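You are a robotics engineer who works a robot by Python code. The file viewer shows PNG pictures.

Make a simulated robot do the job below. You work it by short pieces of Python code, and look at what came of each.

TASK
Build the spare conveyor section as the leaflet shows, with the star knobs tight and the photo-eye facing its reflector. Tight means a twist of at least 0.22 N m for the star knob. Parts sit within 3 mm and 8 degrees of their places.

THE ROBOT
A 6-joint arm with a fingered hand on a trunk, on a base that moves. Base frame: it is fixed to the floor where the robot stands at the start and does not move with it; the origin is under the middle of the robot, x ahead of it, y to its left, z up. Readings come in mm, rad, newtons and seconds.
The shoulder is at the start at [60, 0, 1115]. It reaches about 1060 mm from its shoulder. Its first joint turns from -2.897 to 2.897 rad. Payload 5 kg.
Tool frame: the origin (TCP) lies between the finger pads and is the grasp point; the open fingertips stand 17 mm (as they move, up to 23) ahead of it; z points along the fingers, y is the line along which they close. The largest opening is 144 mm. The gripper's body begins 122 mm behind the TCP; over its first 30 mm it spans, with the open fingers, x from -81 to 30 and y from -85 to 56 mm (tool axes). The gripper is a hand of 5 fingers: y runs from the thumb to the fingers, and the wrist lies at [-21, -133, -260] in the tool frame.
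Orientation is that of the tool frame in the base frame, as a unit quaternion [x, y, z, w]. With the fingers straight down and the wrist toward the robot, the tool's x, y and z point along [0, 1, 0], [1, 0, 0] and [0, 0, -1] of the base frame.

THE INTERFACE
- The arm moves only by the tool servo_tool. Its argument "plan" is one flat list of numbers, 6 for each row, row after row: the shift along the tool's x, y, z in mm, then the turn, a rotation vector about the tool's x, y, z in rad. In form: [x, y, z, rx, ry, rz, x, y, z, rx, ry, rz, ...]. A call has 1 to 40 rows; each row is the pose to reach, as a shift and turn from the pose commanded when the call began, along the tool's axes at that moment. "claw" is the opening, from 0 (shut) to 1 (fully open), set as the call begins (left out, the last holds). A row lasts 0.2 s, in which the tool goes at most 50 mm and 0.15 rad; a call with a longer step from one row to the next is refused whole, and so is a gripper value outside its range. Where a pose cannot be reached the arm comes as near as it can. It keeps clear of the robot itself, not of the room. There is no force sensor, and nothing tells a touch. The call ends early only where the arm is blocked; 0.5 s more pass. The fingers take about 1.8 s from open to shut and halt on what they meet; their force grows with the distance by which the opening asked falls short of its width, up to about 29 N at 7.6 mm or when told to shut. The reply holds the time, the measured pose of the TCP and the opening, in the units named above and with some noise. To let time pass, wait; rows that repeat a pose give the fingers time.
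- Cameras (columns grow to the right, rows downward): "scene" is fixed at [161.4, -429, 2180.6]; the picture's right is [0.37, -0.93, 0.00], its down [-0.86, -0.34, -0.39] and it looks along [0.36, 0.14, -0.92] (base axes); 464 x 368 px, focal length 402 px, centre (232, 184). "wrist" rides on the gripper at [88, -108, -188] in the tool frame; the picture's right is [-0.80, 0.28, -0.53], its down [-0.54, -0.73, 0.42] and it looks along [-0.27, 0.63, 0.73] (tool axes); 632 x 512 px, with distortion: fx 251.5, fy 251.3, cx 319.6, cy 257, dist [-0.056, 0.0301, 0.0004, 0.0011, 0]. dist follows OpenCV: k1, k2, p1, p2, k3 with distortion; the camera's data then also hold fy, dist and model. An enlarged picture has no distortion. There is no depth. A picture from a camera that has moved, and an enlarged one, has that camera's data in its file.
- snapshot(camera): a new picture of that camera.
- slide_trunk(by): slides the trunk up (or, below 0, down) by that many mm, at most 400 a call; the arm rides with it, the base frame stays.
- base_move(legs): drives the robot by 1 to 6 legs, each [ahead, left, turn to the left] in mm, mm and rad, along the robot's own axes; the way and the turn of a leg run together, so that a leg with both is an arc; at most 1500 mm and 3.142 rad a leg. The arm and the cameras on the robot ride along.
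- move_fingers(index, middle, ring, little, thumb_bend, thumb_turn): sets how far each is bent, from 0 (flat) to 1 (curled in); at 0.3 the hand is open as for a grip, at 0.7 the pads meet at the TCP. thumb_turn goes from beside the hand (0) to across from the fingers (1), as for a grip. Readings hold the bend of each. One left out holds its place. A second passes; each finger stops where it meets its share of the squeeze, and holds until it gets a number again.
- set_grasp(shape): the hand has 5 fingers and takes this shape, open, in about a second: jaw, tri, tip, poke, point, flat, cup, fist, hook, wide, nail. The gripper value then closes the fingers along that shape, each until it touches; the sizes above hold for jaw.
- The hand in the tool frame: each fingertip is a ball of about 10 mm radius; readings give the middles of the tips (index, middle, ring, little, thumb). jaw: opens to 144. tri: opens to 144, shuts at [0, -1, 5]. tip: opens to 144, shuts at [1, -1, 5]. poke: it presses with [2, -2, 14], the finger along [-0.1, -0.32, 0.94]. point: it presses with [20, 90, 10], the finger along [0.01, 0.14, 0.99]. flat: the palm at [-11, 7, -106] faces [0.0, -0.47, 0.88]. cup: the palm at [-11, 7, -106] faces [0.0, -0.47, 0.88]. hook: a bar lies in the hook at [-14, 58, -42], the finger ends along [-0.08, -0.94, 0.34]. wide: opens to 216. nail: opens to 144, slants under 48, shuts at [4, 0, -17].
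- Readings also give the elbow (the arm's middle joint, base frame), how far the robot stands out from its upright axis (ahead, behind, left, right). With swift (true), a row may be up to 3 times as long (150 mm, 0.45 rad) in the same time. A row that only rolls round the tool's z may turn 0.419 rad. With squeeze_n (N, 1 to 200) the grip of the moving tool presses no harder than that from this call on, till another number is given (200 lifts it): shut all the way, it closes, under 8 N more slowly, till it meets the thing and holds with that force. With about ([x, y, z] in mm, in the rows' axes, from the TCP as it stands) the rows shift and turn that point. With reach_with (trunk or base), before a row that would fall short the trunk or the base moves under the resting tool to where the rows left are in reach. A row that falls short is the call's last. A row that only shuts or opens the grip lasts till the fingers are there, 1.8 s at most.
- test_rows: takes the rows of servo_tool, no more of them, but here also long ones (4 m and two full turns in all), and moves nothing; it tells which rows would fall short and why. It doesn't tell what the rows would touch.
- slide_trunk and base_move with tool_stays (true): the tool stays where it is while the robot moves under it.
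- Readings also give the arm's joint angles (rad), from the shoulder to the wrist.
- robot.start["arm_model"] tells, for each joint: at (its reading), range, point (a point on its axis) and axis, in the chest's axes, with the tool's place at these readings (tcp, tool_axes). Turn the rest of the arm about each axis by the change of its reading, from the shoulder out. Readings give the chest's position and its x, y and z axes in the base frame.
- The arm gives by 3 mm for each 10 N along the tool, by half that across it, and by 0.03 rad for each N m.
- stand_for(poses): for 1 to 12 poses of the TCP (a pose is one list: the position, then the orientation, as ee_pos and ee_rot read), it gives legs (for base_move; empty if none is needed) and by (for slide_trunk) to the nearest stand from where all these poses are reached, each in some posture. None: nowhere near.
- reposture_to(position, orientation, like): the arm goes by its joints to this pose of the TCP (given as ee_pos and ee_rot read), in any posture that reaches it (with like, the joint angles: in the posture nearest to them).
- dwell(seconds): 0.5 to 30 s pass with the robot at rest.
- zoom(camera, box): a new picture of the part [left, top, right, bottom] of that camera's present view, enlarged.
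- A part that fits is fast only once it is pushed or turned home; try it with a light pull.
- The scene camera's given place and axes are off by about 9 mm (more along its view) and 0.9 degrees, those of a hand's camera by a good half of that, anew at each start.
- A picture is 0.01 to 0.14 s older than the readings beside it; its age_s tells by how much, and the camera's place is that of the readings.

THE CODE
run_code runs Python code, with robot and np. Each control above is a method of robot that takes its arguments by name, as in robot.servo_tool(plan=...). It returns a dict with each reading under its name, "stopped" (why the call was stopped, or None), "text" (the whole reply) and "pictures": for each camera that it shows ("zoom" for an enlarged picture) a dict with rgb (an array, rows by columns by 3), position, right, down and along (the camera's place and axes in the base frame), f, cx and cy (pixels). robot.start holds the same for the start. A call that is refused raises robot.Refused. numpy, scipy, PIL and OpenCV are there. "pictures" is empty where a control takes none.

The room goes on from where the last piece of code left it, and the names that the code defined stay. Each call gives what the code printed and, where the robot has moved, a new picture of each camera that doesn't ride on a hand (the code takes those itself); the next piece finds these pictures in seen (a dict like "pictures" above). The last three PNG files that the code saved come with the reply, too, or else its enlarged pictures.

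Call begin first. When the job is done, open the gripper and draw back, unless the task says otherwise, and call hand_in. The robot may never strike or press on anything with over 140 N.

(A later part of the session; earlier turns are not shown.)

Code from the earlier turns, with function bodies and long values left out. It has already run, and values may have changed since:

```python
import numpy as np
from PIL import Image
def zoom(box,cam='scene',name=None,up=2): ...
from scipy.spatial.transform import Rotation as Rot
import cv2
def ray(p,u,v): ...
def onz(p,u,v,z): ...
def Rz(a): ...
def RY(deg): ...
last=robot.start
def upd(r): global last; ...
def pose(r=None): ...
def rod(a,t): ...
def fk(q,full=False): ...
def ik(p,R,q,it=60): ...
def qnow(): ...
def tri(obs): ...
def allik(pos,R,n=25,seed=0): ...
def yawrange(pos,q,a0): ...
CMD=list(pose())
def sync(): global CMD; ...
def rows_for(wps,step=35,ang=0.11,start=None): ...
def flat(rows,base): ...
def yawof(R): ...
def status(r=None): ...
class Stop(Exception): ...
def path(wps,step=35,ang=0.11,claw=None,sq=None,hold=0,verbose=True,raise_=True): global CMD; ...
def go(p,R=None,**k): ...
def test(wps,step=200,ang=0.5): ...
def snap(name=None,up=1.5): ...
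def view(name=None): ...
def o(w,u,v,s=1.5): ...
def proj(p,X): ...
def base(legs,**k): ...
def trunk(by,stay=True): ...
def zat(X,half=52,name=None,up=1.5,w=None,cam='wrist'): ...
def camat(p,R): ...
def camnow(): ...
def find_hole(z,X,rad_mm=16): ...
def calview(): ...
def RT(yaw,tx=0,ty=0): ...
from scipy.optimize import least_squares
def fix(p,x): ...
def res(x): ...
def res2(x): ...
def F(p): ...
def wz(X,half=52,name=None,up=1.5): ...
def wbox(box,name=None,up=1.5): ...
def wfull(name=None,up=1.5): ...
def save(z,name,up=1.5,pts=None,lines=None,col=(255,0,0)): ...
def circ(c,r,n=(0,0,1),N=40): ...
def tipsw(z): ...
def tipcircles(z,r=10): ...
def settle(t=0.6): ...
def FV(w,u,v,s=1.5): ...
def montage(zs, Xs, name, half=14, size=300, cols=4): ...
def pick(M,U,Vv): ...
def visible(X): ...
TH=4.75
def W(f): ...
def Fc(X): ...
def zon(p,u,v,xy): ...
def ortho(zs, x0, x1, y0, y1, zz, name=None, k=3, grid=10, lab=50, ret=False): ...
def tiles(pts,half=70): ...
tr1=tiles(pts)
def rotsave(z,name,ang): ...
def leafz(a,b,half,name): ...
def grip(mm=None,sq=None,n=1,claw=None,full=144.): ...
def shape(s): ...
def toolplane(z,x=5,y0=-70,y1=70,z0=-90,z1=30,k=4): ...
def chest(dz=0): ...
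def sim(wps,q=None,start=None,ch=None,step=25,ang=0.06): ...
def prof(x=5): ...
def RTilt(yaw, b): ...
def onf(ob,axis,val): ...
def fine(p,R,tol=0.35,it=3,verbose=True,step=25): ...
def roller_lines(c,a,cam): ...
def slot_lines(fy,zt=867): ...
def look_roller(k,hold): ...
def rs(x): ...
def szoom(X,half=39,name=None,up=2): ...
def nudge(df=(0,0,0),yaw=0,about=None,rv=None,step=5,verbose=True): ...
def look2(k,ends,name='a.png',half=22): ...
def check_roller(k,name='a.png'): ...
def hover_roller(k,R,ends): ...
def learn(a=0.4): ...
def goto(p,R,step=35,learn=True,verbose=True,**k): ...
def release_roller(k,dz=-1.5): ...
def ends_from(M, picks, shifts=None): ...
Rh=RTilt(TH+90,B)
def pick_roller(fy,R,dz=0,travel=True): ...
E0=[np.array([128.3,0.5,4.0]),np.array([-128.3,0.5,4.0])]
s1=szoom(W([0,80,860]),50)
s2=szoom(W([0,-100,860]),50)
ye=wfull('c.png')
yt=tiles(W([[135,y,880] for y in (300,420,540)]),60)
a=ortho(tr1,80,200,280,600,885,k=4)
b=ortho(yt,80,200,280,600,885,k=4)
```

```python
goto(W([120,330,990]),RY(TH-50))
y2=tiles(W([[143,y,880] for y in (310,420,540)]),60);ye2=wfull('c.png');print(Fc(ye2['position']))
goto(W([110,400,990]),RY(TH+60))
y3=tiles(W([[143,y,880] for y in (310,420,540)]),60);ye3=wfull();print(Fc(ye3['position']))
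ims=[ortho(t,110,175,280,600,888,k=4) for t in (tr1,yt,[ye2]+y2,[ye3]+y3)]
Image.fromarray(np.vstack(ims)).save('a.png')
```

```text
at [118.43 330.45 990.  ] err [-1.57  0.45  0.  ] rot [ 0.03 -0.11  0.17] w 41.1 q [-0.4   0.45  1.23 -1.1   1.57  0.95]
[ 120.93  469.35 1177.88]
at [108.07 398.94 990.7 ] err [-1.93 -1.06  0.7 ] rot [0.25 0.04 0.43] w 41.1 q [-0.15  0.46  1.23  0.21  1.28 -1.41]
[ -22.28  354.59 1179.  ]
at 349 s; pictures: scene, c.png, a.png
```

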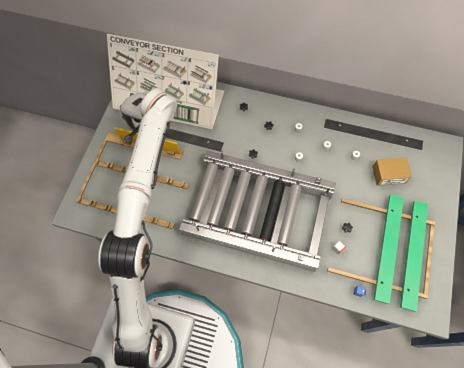

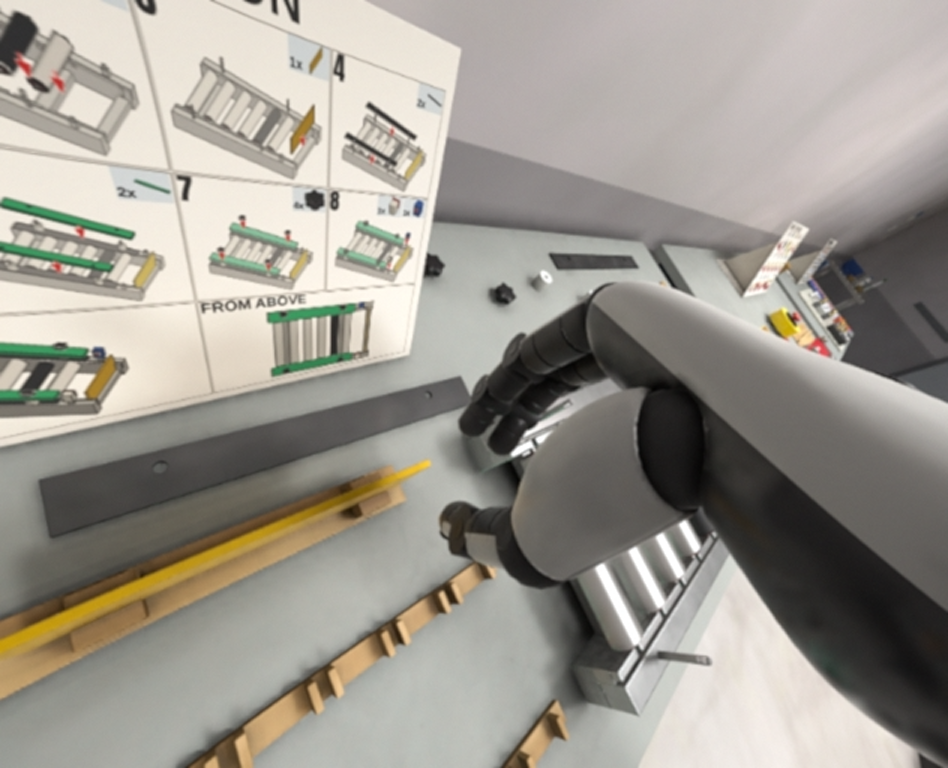

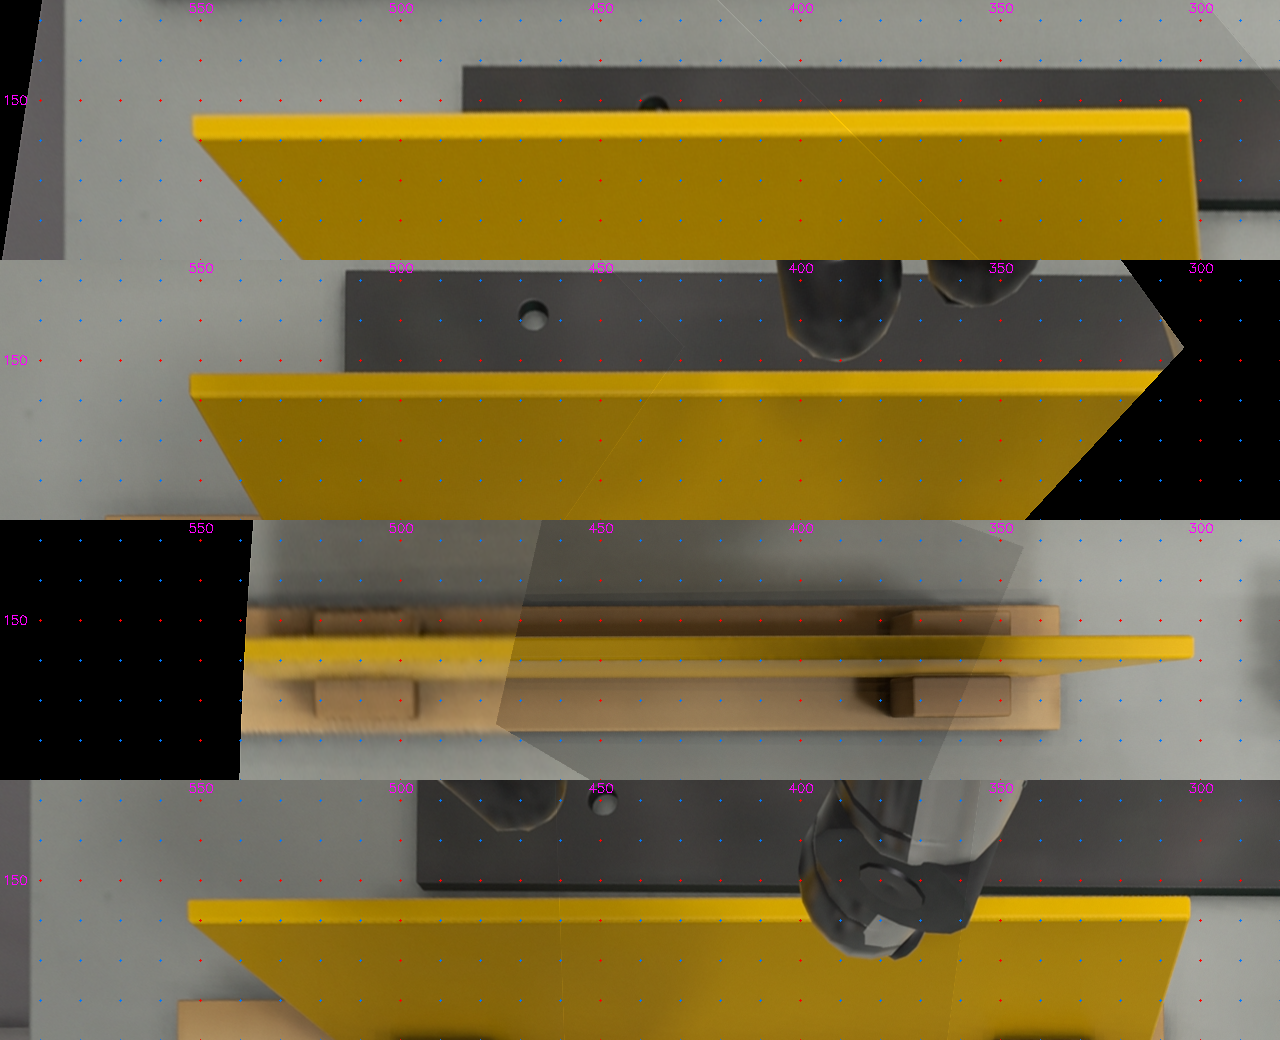

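```python
Re=RY(TH+0.2); pe=W([143,427.4,872])
grip(30,n=2)
goto(pe+[0,0,70],Re)
goto(pe+[0,0,30],Re,step=15,verbose=False)
goto(pe,Re,step=8,learn=False)
def plate_lines(c,R,h=81):
    # c: centre of top edge; R columns: along, thickness, down
    L=[]
    for s in (-3,3): L.append([c+R@[a,s,b] for a,b in ((125,0),(125,h),(-125,h),(-125,0),(125,0))])
    return L
z=wbox([100,170,460,470]); save(z,'b.png',lines=plate_lines(W([143,427.4,888.3]),Re))
grip(0,sq=25,n=5);settle()
go(CMD[0]+[0,0,45],step=8);settle()
p,R=pose()
z=wbox([100,170,460,470]); save(z,'a.png',lines=plate_lines(p+R@[0,0,-16.3],R))
```

```text
grip w 31.3 tips [[12.3, 25.4, 5.2], [-11.9, 24.8, 6.3], [-35.2, -9.6, -78.2], [-51.3, -12.8, -87.4], [-0.1, -25.8, 4.2]] bend [0.62, 0.62, 0.95, 0.96, 0.61, 1.0]
at [143.18 429.04 941.2 ] err [ 0.18  1.64 -0.8 ] rot [0.   0.   0.16] w 31.0 q [-0.39  0.43  1.38 -0.58  0.88  0.36]
at [143.82 425.87 872.  ] err [ 0.82 -1.53  0.  ] rot [0.   0.   0.16] w 31.0 q [-0.38  0.48  1.49 -0.61  0.71  0.49]
grip w 2.2 tips [[12.1, 8.3, 4.9], [-12.6, 8.1, 6.0], [-34.9, -8.4, -93.3], [-51.7, -8.4, -100.1], [-0.1, -13.4, 3.5]] bend [0.7, 0.7, 1.0, 1.0, 0.68, 1.0]
t 361.4 p [728.3 164.1 917.2] yaw 4.6 err [-0.26 -0.05  0.2 ] [-0.15 -0.17 -0.33] w 1.9 q [-0.39  0.44  1.42 -0.6   0.82  0.41] chest z 958.3
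at 362 s; pictures: scene, b.png, a.png
```

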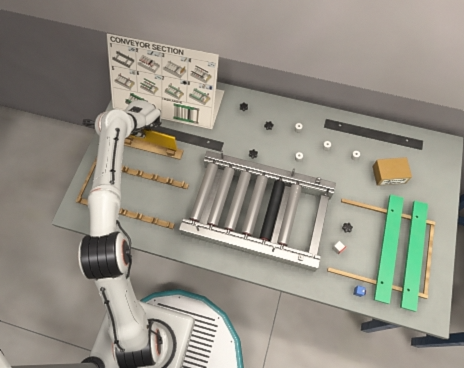

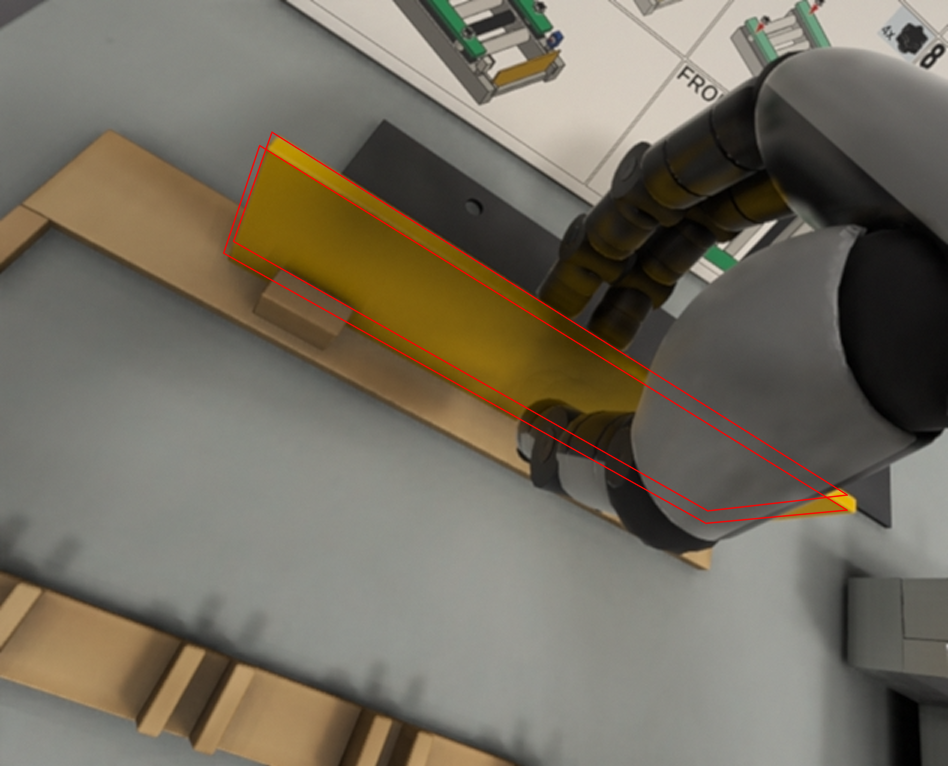

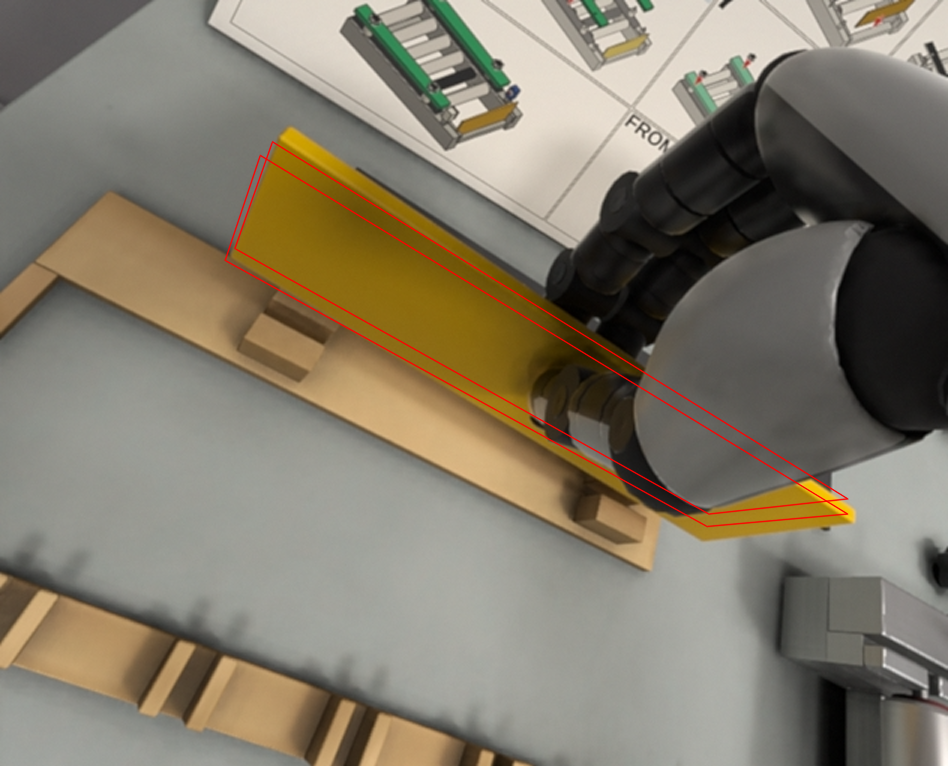

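```python
Rq=RY(TH-90); SY=-263.5
wps=[(W([120,420,1015]),Re),(W([20,150,1020]),RY(TH-20)),(W([0,-200,1020]),Rq),(W([0,SY,1000]),Rq)]
print(sim(wps)[0::2],sim(wps+[(W([0,SY,885]),Rq)])[0::2])
path(wps,step=25,ang=0.07)
goto(W([0,SY,950]),Rq,step=12)
def endslot_lines(zt=867):
    L=[]
    for s in (1,-1):
        for e in (1,-1): L.append(W([[s*116,SY+e*20,zt],[s*116,SY+e*4.15,zt],[s*124.5,SY+e*4.15,zt],[s*124.5,SY+e*20,zt]]))
        L.append(W([[s*130,SY-23,zt],[s*130,SY+25,zt]]))
    return L
def draw(z,Ls,c=(0,200,0)):
    q=dict(z); im=np.ascontiguousarray(z['rgb']).copy()
    for L in Ls:
        L=np.array(L,float)
        if ((L-z['position'])@z['along']).min()>5: cv2.polylines(im,[np.round((proj(z,L)-0.5)*16).astype(np.int32)],False,c,1,cv2.LINE_AA,4)
    q['rgb']=im; return q
PC=np.array([[125,-3,0],[125,-3,81],[-125,-3,81],[-125,-3,0]],float)
hp,hR=np.array([-1,0,-16.3]),np.eye(3)
def plate_world():
    p,R=pose(); return p+R@hp,R@hR
def look_plate(name='a.png'):
    c,R=plate_world(); X=c+PC@R.T
    zs=[wz(x,45) for x in X]; s1=szoom(X[1]);s2=szoom(X[2])
    print(Fc(X))
    zs=[draw(draw(z,endslot_lines()),plate_lines(c,R),(255,0,0)) for z in zs+[s1,s1,s2,s2]]
    return montage(zs,list(X)+list(X),name,half=22,size=400)
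M=look_plate()
```

```text
(True, np.float64(0.0629682774981708)) (True, np.float64(0.0629682774981708))
t 370.1 p [ 644.1 -539.9 1001.6] yaw -85.4 err [ 0.84 -3.68  1.6 ] [ 0.11  0.12 -0.16] w 1.8 q [ 0.56  0.43  1.23 -0.99  1.4   0.79] chest z 956.7 
at [  -2.42 -264.09  950.2 ] err [-2.42 -0.59  0.2 ] rot [-0.11  0.   -0.05] w 1.8 q [ 0.55  0.43  1.36 -0.99  1.27  0.92]
[[ 121.59 -261.16  966.48]
 [ 121.58 -261.32  885.48]
 [-128.42 -261.11  885.5 ]
 [-128.41 -260.94  966.5 ]]
at 373 s; pictures: scene, a.png
```

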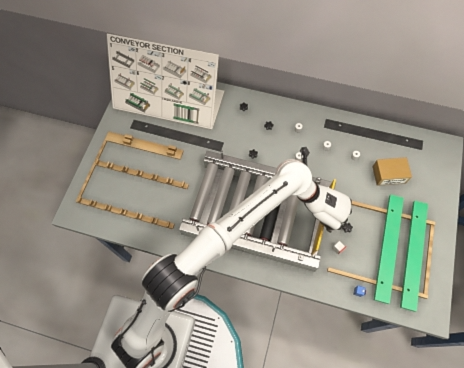

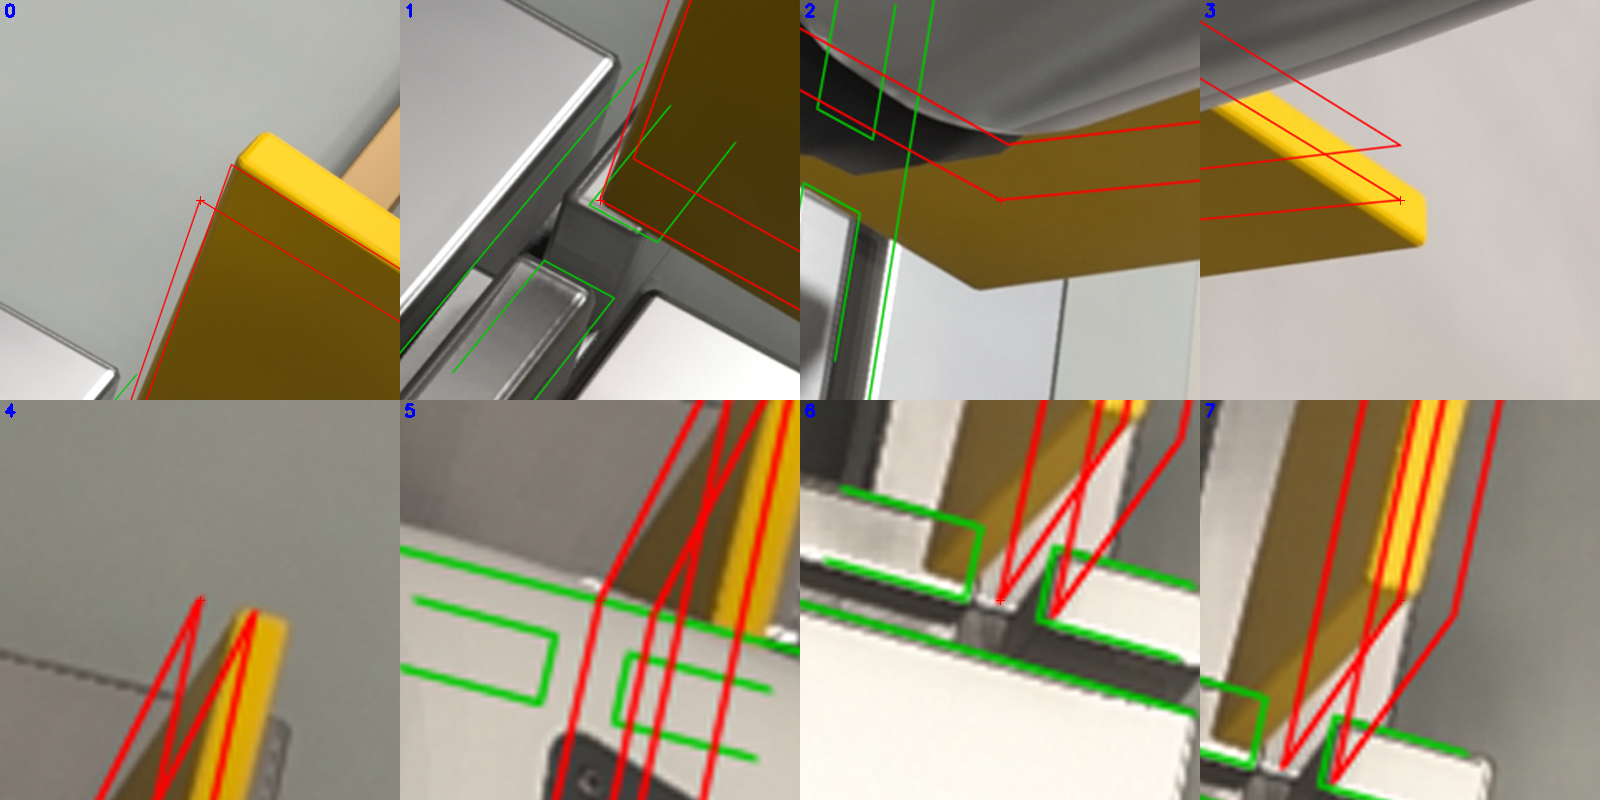

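```python
def fit_held(obs,hp0,hR0,prior=(50,0.5)):
    # obs: list of (model point, (z,u,v)); pose in the tool frame
    def f(x):
        out=[];dR=Rot.from_rotvec(x[3:]/100).as_matrix()
        for m,(z,u,v) in obs:
            p,R=z['tool']; X=p+R@(hp0+x[:3]+hR0@dR@np.array(m,float))
            out+=list((proj(z,X)-[u,v])*((X-z['position'])@z['along'])/z['f'])
        return np.r_[out,x[:3]/prior[0],x[3:]/100/prior[1]]
    s=least_squares(f,np.zeros(6)); print('res',s.fun[:-6])
    hp_,hR_=hp0+s.x[:3],hR0@Rot.from_rotvec(s.x[3:]/100).as_matrix(); print('held',hp_,np.degrees(Rot.from_matrix(hR_).as_rotvec())); return hp_,hR_
hp,hR=fit_held([(PC[0],pick(M,234,160)),(PC[0],pick(M,238,610)),(PC[1],pick(M,604,202)),(PC[2],pick(M,978,290)),(PC[2],pick(M,922,568)),(PC[3],pick(M,1427,246)),(PC[3],pick(M,1367,579))],hp,hR)
def tool_for(c,Ro):
    R=Ro@hR.T; return c-R@hp,R
goto(*tool_for(W([-0.3,SY-0.3,867+81+8]),Rq),step=5)
M=look_plate()
```

```text
res [-0.36  0.49  0.58 -0.7  -0.6  -0.75  2.   -0.02 -0.54  0.26 -1.4  -0.41 -0.62  0.94]
held [ -1.45  -0.1  -18.22] [3.58 0.3  2.02]
at [  -0.75 -264.53  939.  ] err [-1.83  0.47  1.19] rot [-0.08 -0.04 -0.23] w 0.4 q [ 0.53  0.41  1.43 -1.04  1.19  1.  ]
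[[ 122.88 -260.81  957.27]
 [ 122.93 -260.92  876.27]
 [-127.07 -259.9   876.1 ]
 [-127.12 -259.8   957.1 ]]
at 374 s; pictures: scene, a.png
```

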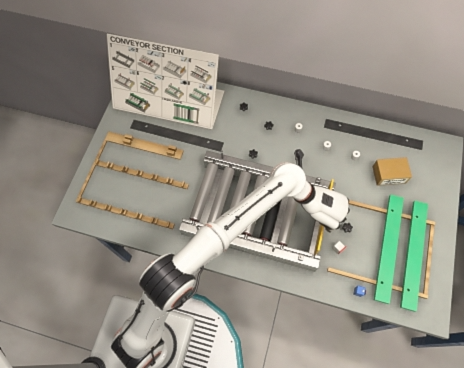

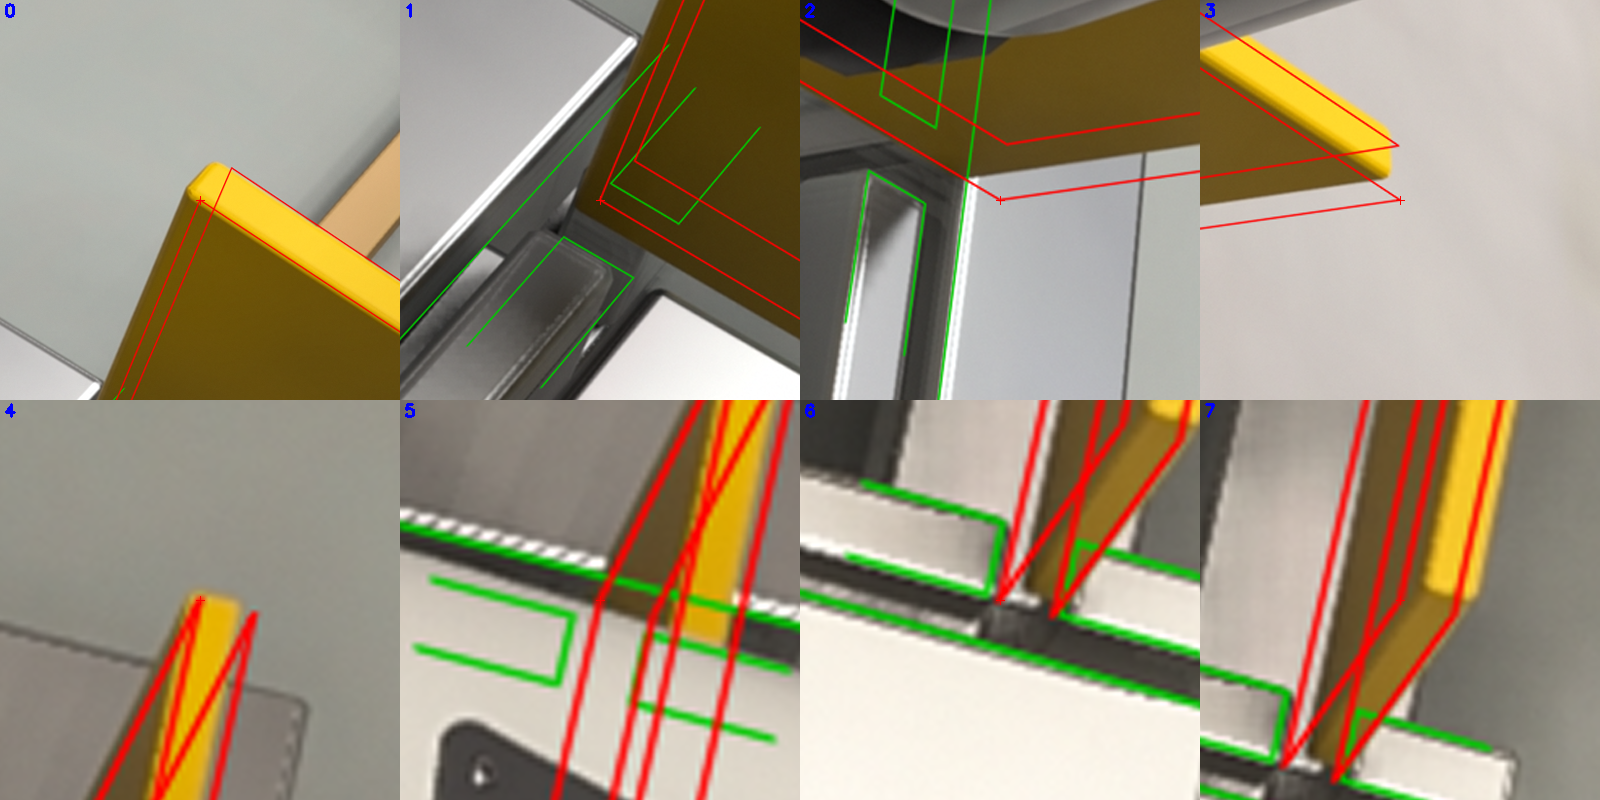

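```python
print(last['fingertips'])
hp,hR=fit_held([(PC[0],pick(M,186,191)),(PC[0],pick(M,187,590)),(PC[1],pick(M,574,214)),(PC[2],pick(M,968,178)),(PC[2],pick(M,1023,590)),(PC[3],pick(M,1390,179)),(PC[3],pick(M,1422,588))],hp,hR)
c,R=plate_world();print(Fc(c+PC@R.T))
goto(*tool_for(W([-0.3,SY-0.5,867+81+5]),Rq),step=5)
M=look_plate();print(last['fingertips'])
```

```text
[[12.1, 8.3, 4.9], [-9.7, 7.3, 4.8], [-34.6, -6.1, -93.3], [-51.7, -8.4, -100.1], [0.0, -13.9, 3.7]]
res [-0.48  0.86  0.29 -0.62 -0.25 -1.12  1.46  0.09 -0.76  0.02 -0.97 -0.44 -0.08  0.97]
held [ -0.07   0.32 -17.75] [4.07 0.72 1.16]
[[ 124.21 -259.32  957.68]
 [ 124.81 -258.72  876.69]
 [-125.17 -261.5   874.83]
 [-125.76 -262.1   955.83]]
at [   0.31 -263.91  937.4 ] err [0.75 1.04 2.12] rot [-0.03 -0.08  0.17] w 0.4 q [ 0.53  0.42  1.44 -1.07  1.2   1.02]
[[ 125.42 -259.58  955.3 ]
 [ 125.53 -259.62  874.3 ]
 [-124.47 -260.37  873.95]
 [-124.58 -260.33  954.95]]
[[12.1, 8.3, 4.9], [-9.6, 7.2, 5.5], [-34.6, -6.1, -93.3], [-51.7, -8.4, -100.1], [0.0, -13.9, 3.7]]
at 375 s; pictures: scene, a.png
```

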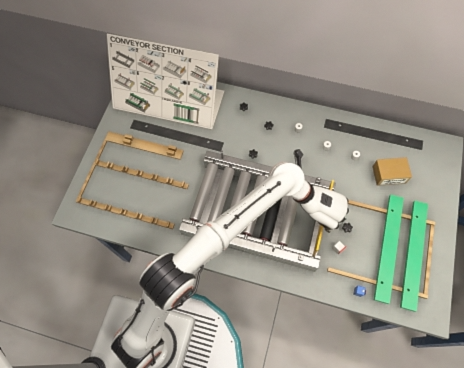

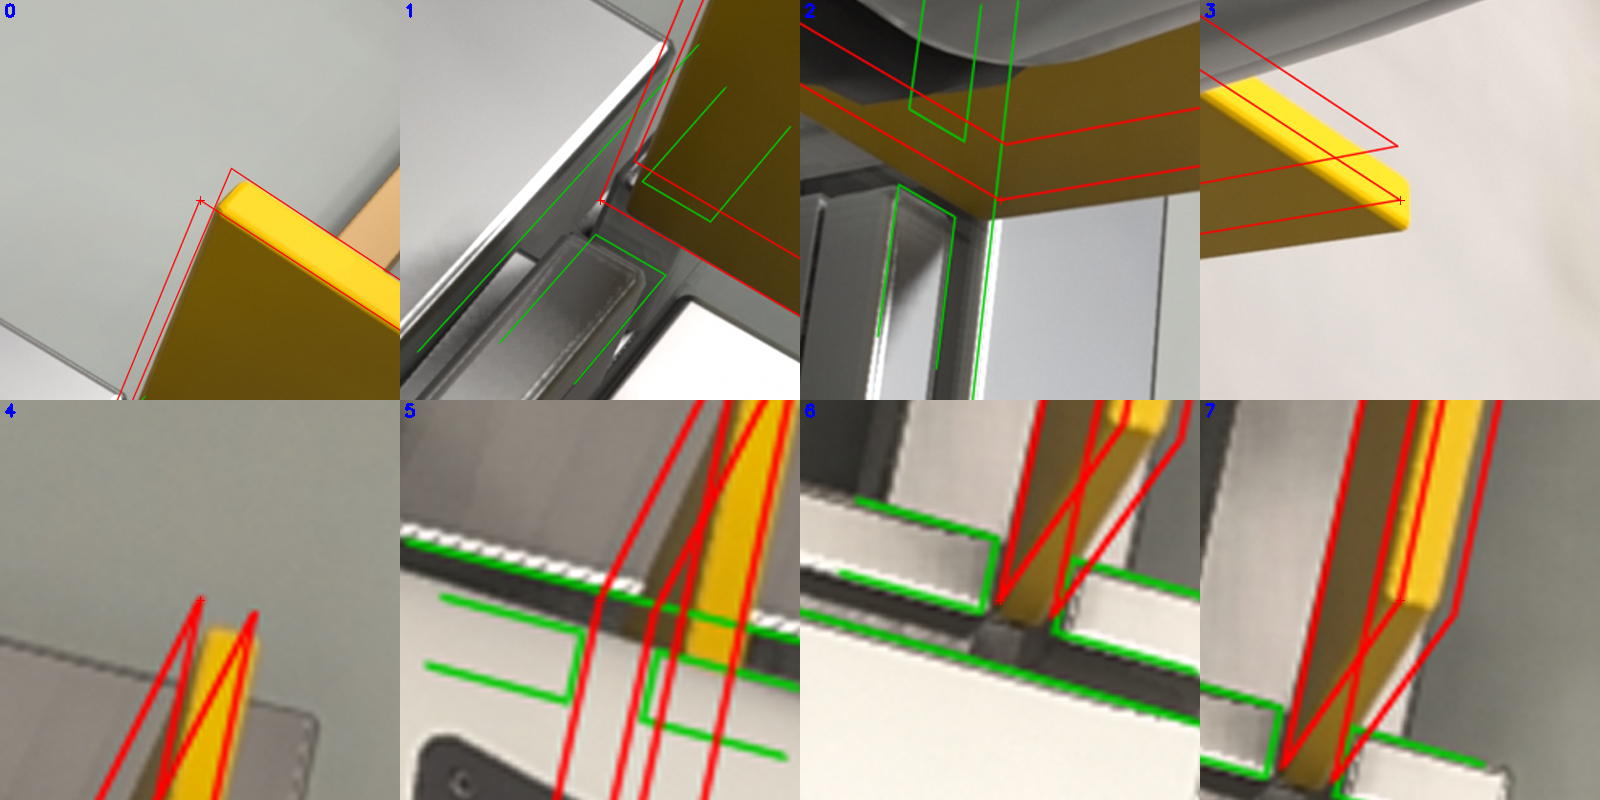

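```python
c,R=plate_world(); X=c+PC@R.T
zs=[];Xs=[]
for i in range(6):
    settle(0.5+0.1*i); z=wbox([120,190,450,460]); zs+=[z,z]; Xs+=[X[0],X[2]]; print(last['fingertips'],last['width'])
montage(zs[0::2]+zs[1::2],Xs[0::2]+Xs[1::2],'a.png',half=12,size=250,cols=6);
```

```text
[[12.1, 8.3, 4.9], [-9.6, 7.2, 5.5], [-34.6, -6.1, -93.3], [-51.7, -8.4, -100.1], [0.0, -13.9, 3.7]] 0.4
[[11.5, 10.0, 5.6], [-13.9, 7.5, 4.4], [-34.6, -6.1, -93.3], [-51.7, -8.4, -100.1], [0.1, -13.4, 3.9]] 1.7
[[13.5, 9.4, 5.4], [-14.5, 6.5, 4.7], [-34.6, -6.1, -93.3], [-51.7, -8.4, -100.1], [0.1, -13.4, 3.9]] 2.4
[[13.5, 9.4, 5.4], [-13.6, 7.1, 4.8], [-34.6, -6.1, -93.3], [-51.7, -8.4, -100.1], [0.1, -13.4, 3.9]] 1.5
[[13.5, 9.4, 5.4], [-15.3, 7.1, 5.0], [-34.6, -6.1, -93.3], [-51.7, -8.4, -100.1], [-0.2, -13.8, 4.6]] 1.0
[[10.8, 9.0, 5.7], [-15.3, 7.1, 5.0], [-34.6, -6.1, -93.3], [-51.7, -8.4, -100.1], [-0.5, -12.8, 4.6]] 2.1
at 380 s; pictures: scene, a.png
```

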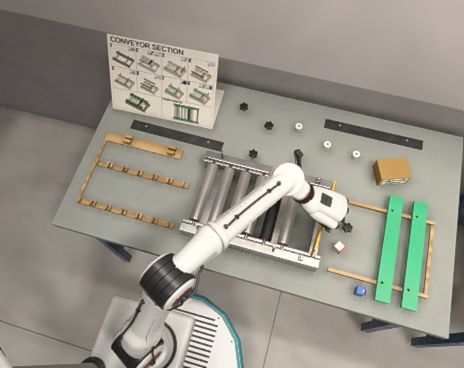

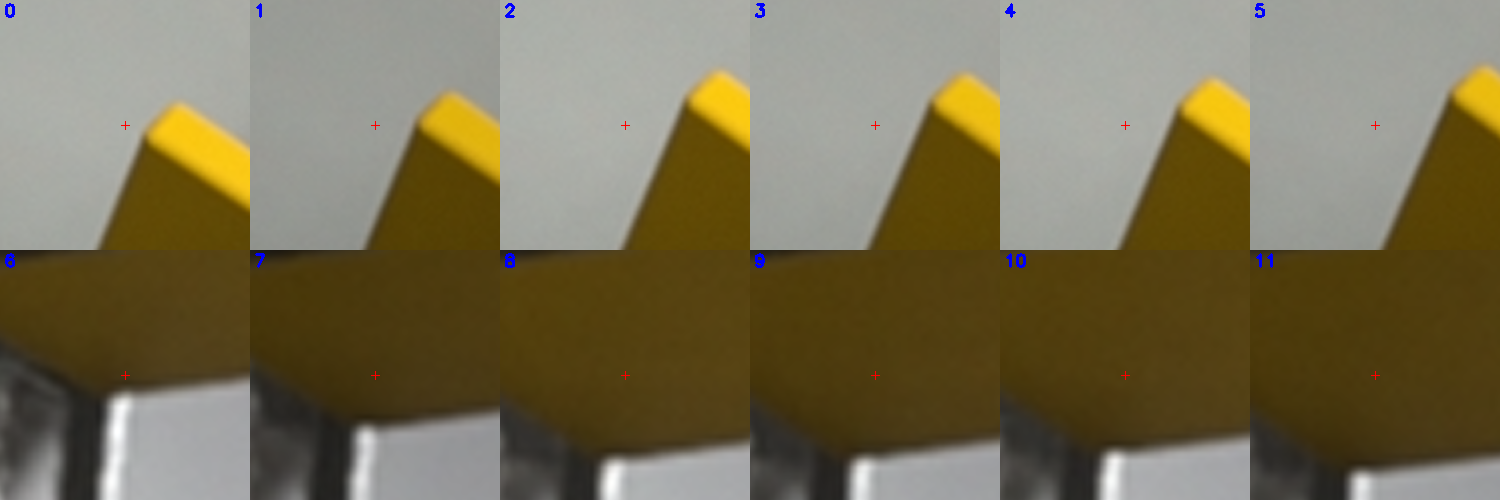

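```python
path([(CMD[0],CMD[1])],sq=12,hold=3,verbose=False)
zs=[];Xs=[]
for i in range(6):
    settle(0.8); z=wbox([120,190,450,460]); zs+=[z,z]; Xs+=[X[0],X[2]]; print(last['fingertips'],last['width'])
montage(zs[0::2]+zs[1::2],Xs[0::2]+Xs[1::2],'a.png',half=15,size=250,cols=6);
```

```text
[[10.8, 9.0, 5.7], [-11.4, 7.4, 4.8], [-34.6, -6.1, -93.3], [-51.7, -8.4, -100.1], [-0.8, -13.6, 4.2]] 2.6
[[10.8, 9.0, 5.7], [-11.4, 7.4, 4.8], [-34.6, -6.1, -93.3], [-51.7, -8.4, -100.1], [-0.8, -13.6, 4.2]] 2.7
[[12.0, 8.4, 5.9], [-11.4, 7.4, 4.8], [-34.6, -6.1, -93.3], [-51.7, -8.4, -100.1], [-0.8, -13.6, 4.2]] 3.0
[[12.0, 8.4, 5.9], [-11.4, 7.4, 4.8], [-34.6, -6.1, -93.3], [-51.7, -8.4, -100.1], [-0.8, -13.6, 4.2]] 3.0
[[12.0, 8.4, 5.9], [-11.4, 7.4, 4.8], [-34.6, -6.1, -93.3], [-51.7, -8.4, -100.1], [-0.1, -13.8, 4.0]] 2.7
[[12.0, 8.4, 5.9], [-11.4, 7.4, 4.8], [-34.6, -6.1, -93.3], [-51.7, -8.4, -100.1], [-0.1, -13.8, 4.0]] 2.7
at 386 s; pictures: scene, a.png
```

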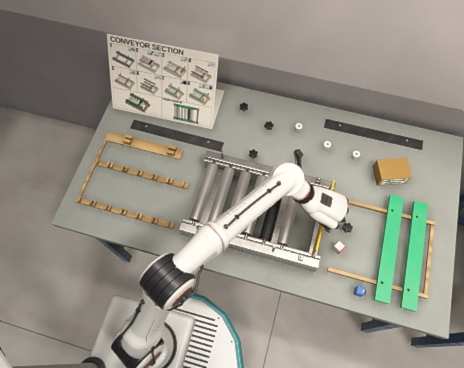

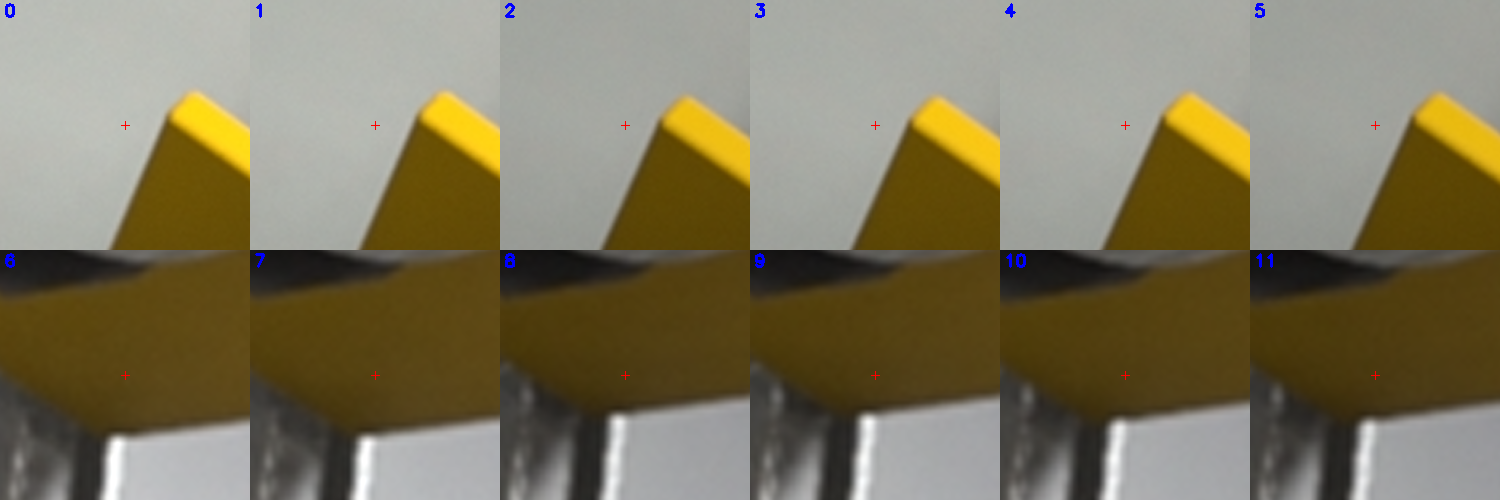

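```python
M=look_plate()
```

```text
[[ 125.41 -259.68  955.3 ]
 [ 125.52 -259.72  874.3 ]
 [-124.48 -260.47  873.95]
 [-124.59 -260.43  954.95]]
at 386 s; pictures: a.png
```

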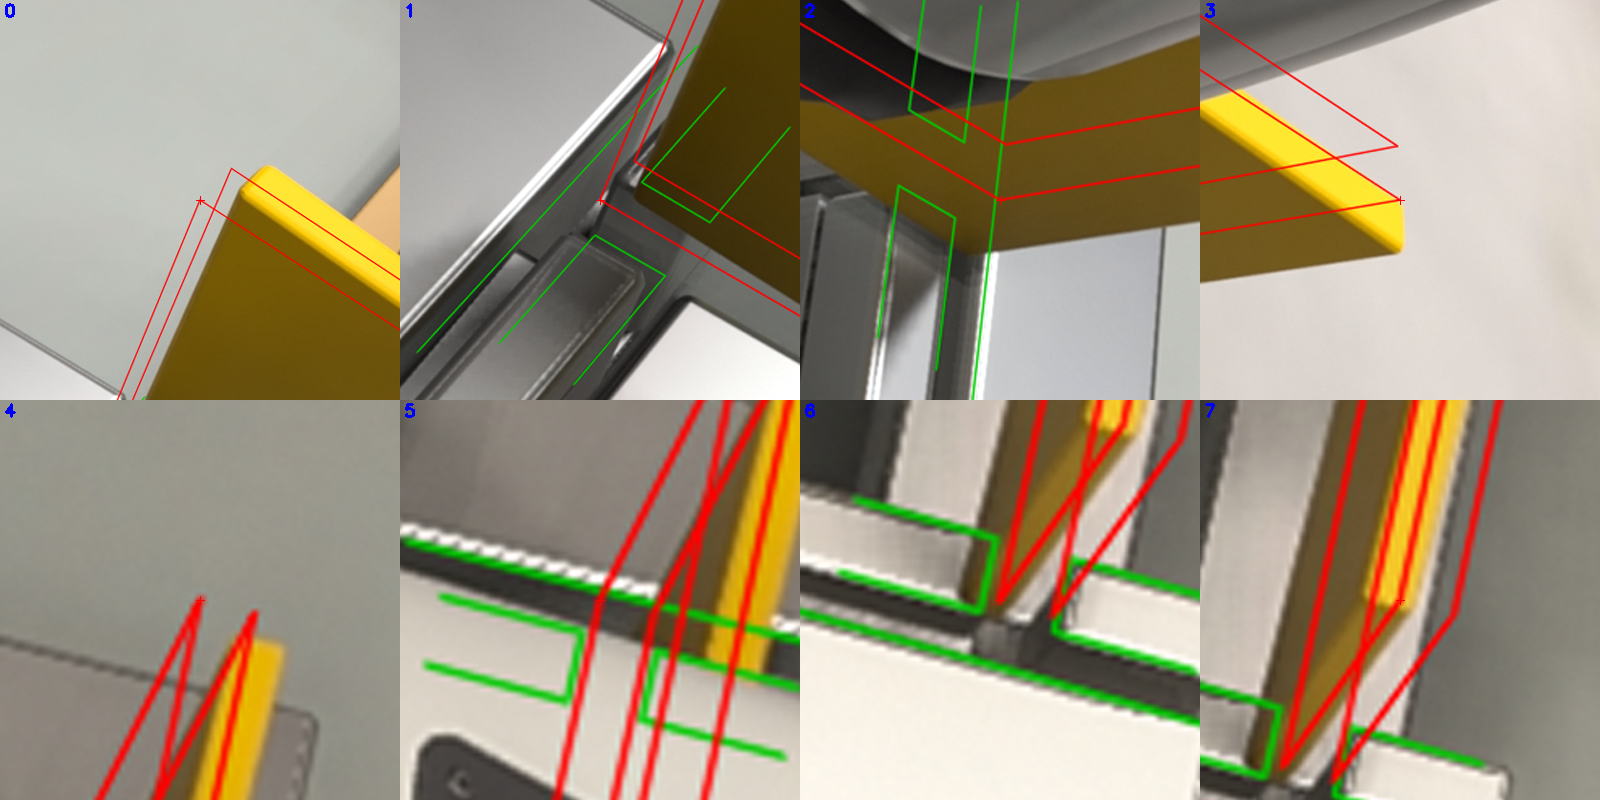

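```python
hp,hR=fit_held([(PC[0],pick(M,239,194)),(PC[0],pick(M,233,634)),(PC[1],pick(M,635,198)),(PC[2],pick(M,972,253)),(PC[2],pick(M,960,598)),(PC[3],pick(M,1403,252)),(PC[3],pick(M,1362,598))],hp,hR)
def move_held(c,Ro,step=4,rot=True):
    cc,R=plate_world(); dR=Ro@R.T if rot else np.eye(3)
    p,_=pose(); pn=c+dR@(p-cc)
    go(CMD[0]+pn-p,dR@CMD[1],step=step,ang=0.02,verbose=False);settle(0.5)
c,R=plate_world();print(Fc(c+PC@R.T))
move_held(W([0,SY,867+81+3.5]),Rq)
M=look_plate()
```

```text
res [-0.75  0.01  0.19 -0.46 -0.44 -0.99  1.78 -0.07 -0.94  0.65 -1.24 -0.61 -0.56  1.01]
held [ -1.64   0.34 -15.54] [4.55 0.75 3.15]
[[ 123.86 -264.23  953.35]
 [ 124.13 -263.61  872.35]
 [-125.75 -255.7   871.59]
 [-126.01 -256.31  952.59]]
[[ 124.67 -261.3   948.95]
 [ 124.67 -261.32  867.95]
 [-125.32 -259.41  867.94]
 [-125.32 -259.4   948.94]]
at 387 s; pictures: scene, a.png
```

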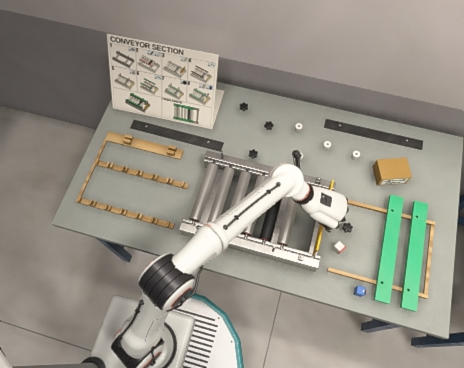

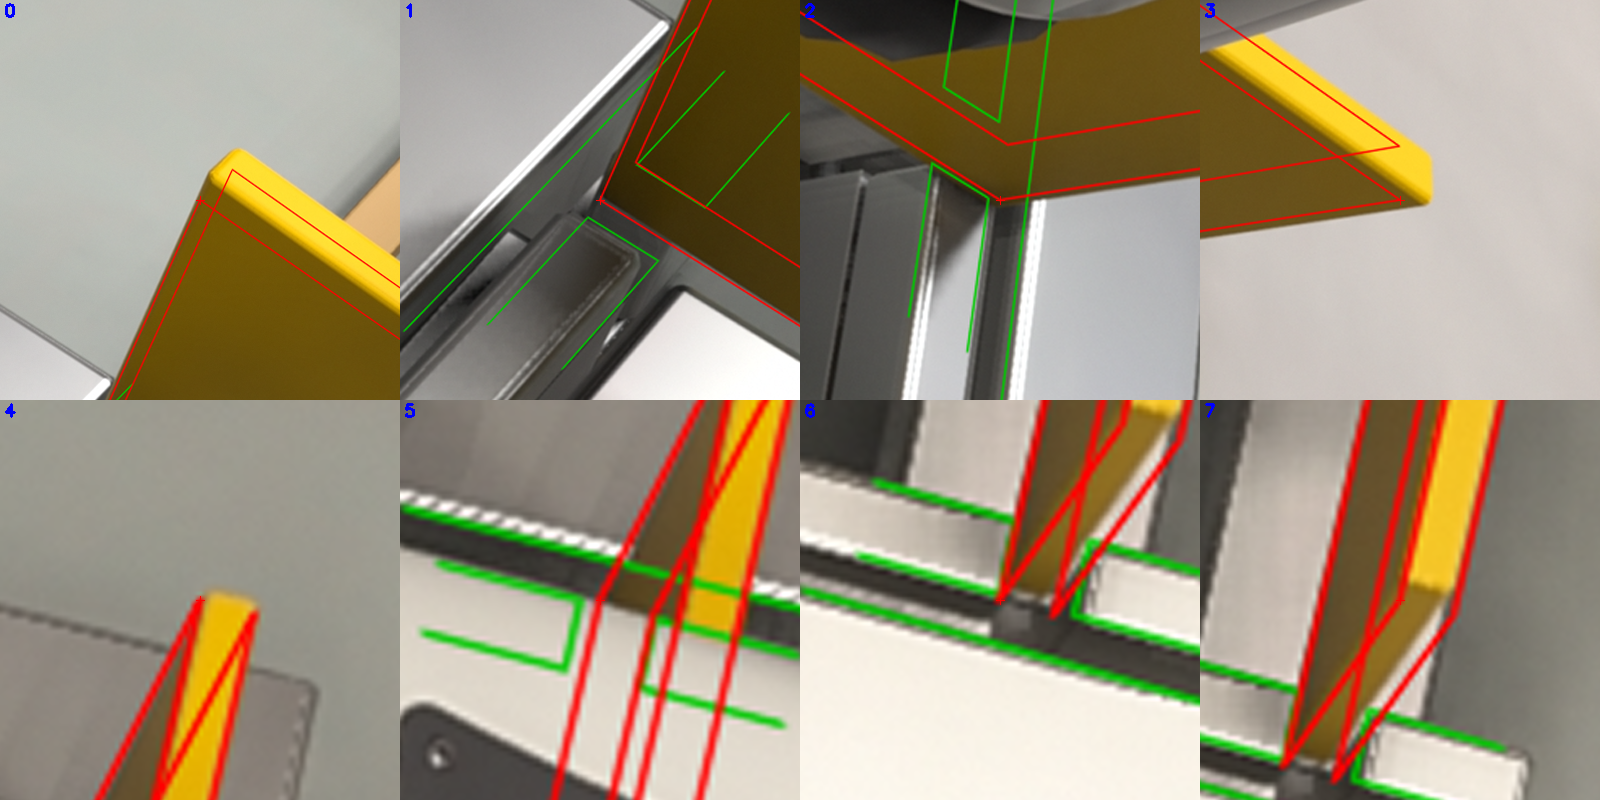

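```python
nudge([0,-0.8,0],0.35)
nudge([0,0,-9],step=2)
M=look_plate()
```

```text
moved [ 0.3  -0.02  1.2 ] [ 0.   -0.09  0.58] at [   1.39 -264.2   934.6 ] lag [ 0.39  1.43 -0.08] w 2.7
moved [ -0.13  -1.59 -10.1 ] [0. 0. 0.] at [   1.26 -265.8   924.5 ] lag [ 0.25 -0.16 -1.18] w 2.7
[[ 124.77 -261.68  940.25]
 [ 124.91 -261.69  859.25]
 [-125.09 -262.3   858.83]
 [-125.22 -262.29  939.83]]
at 390 s; pictures: scene, a.png
```

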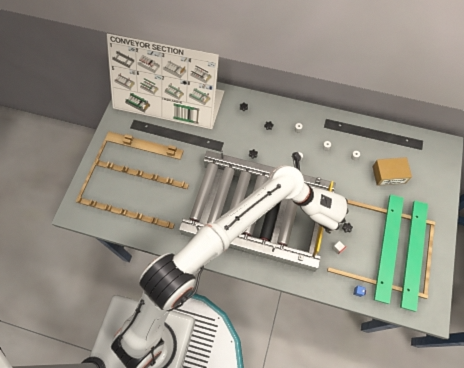

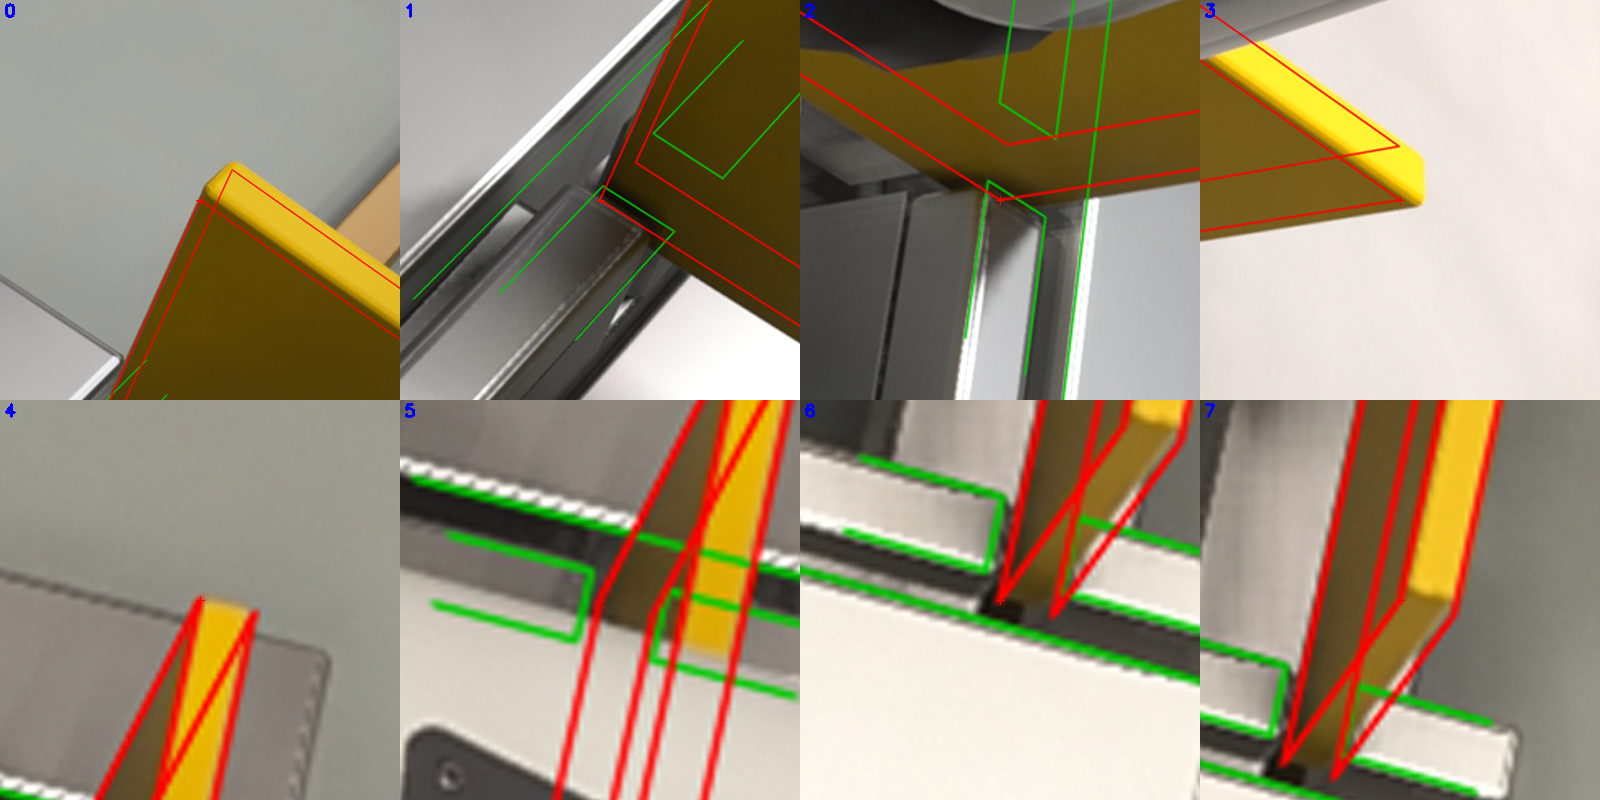

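```python
nudge([0,0,-22],step=4)
zs=[];Xs=[]
def grab():
    c,R=plate_world(); X=c+PC@R.T; z=wbox([120,190,450,460]); zs.append(z);Xs.append(X[0]);zs.append(z);Xs.append(X[3]);print(Fc(X[1]))
grab()
for i in range(4):
    nudge([0,0,-3],step=3); grab()
montage(zs[0::2]+zs[1::2],Xs[0::2]+Xs[1::2],'a.png',half=12,size=250,cols=5);
```

```text
moved [  0.77   0.84 -21.7 ] [-0.   -0.11  0.12] at [   2.03 -264.96  902.8 ] lag [ 1.03  0.68 -0.88] w 2.7
[ 125.8  -260.6   837.79]
moved [-1.83 -0.25 -3.  ] [ 0.    0.22 -0.12] at [   0.2  -265.21  899.8 ] lag [-0.8   0.43 -0.88] w 2.7
[ 123.73 -261.11  834.31]
moved [-0.2   1.22 -1.  ] [ 0.11 -0.11  0.12] at [   0.   -263.99  898.8 ] lag [-1.    1.65  1.12] w 1.9
[ 123.64 -259.51  833.55]
moved [ 0.17 -0.42 -0.2 ] [-0.   -0.11  0.  ] at [   0.17 -264.4   898.6 ] lag [-0.83  1.23  3.92] w 2.1
[ 123.94 -259.91  833.6 ]
moved [-0.1   0.01 -0.3 ] [-0.23  0.    0.  ] at [   0.07 -264.39  898.3 ] lag [-0.93  1.24  6.62] w 2.1
[ 123.84 -260.16  833.28]
at 396 s; pictures: scene, a.png
```

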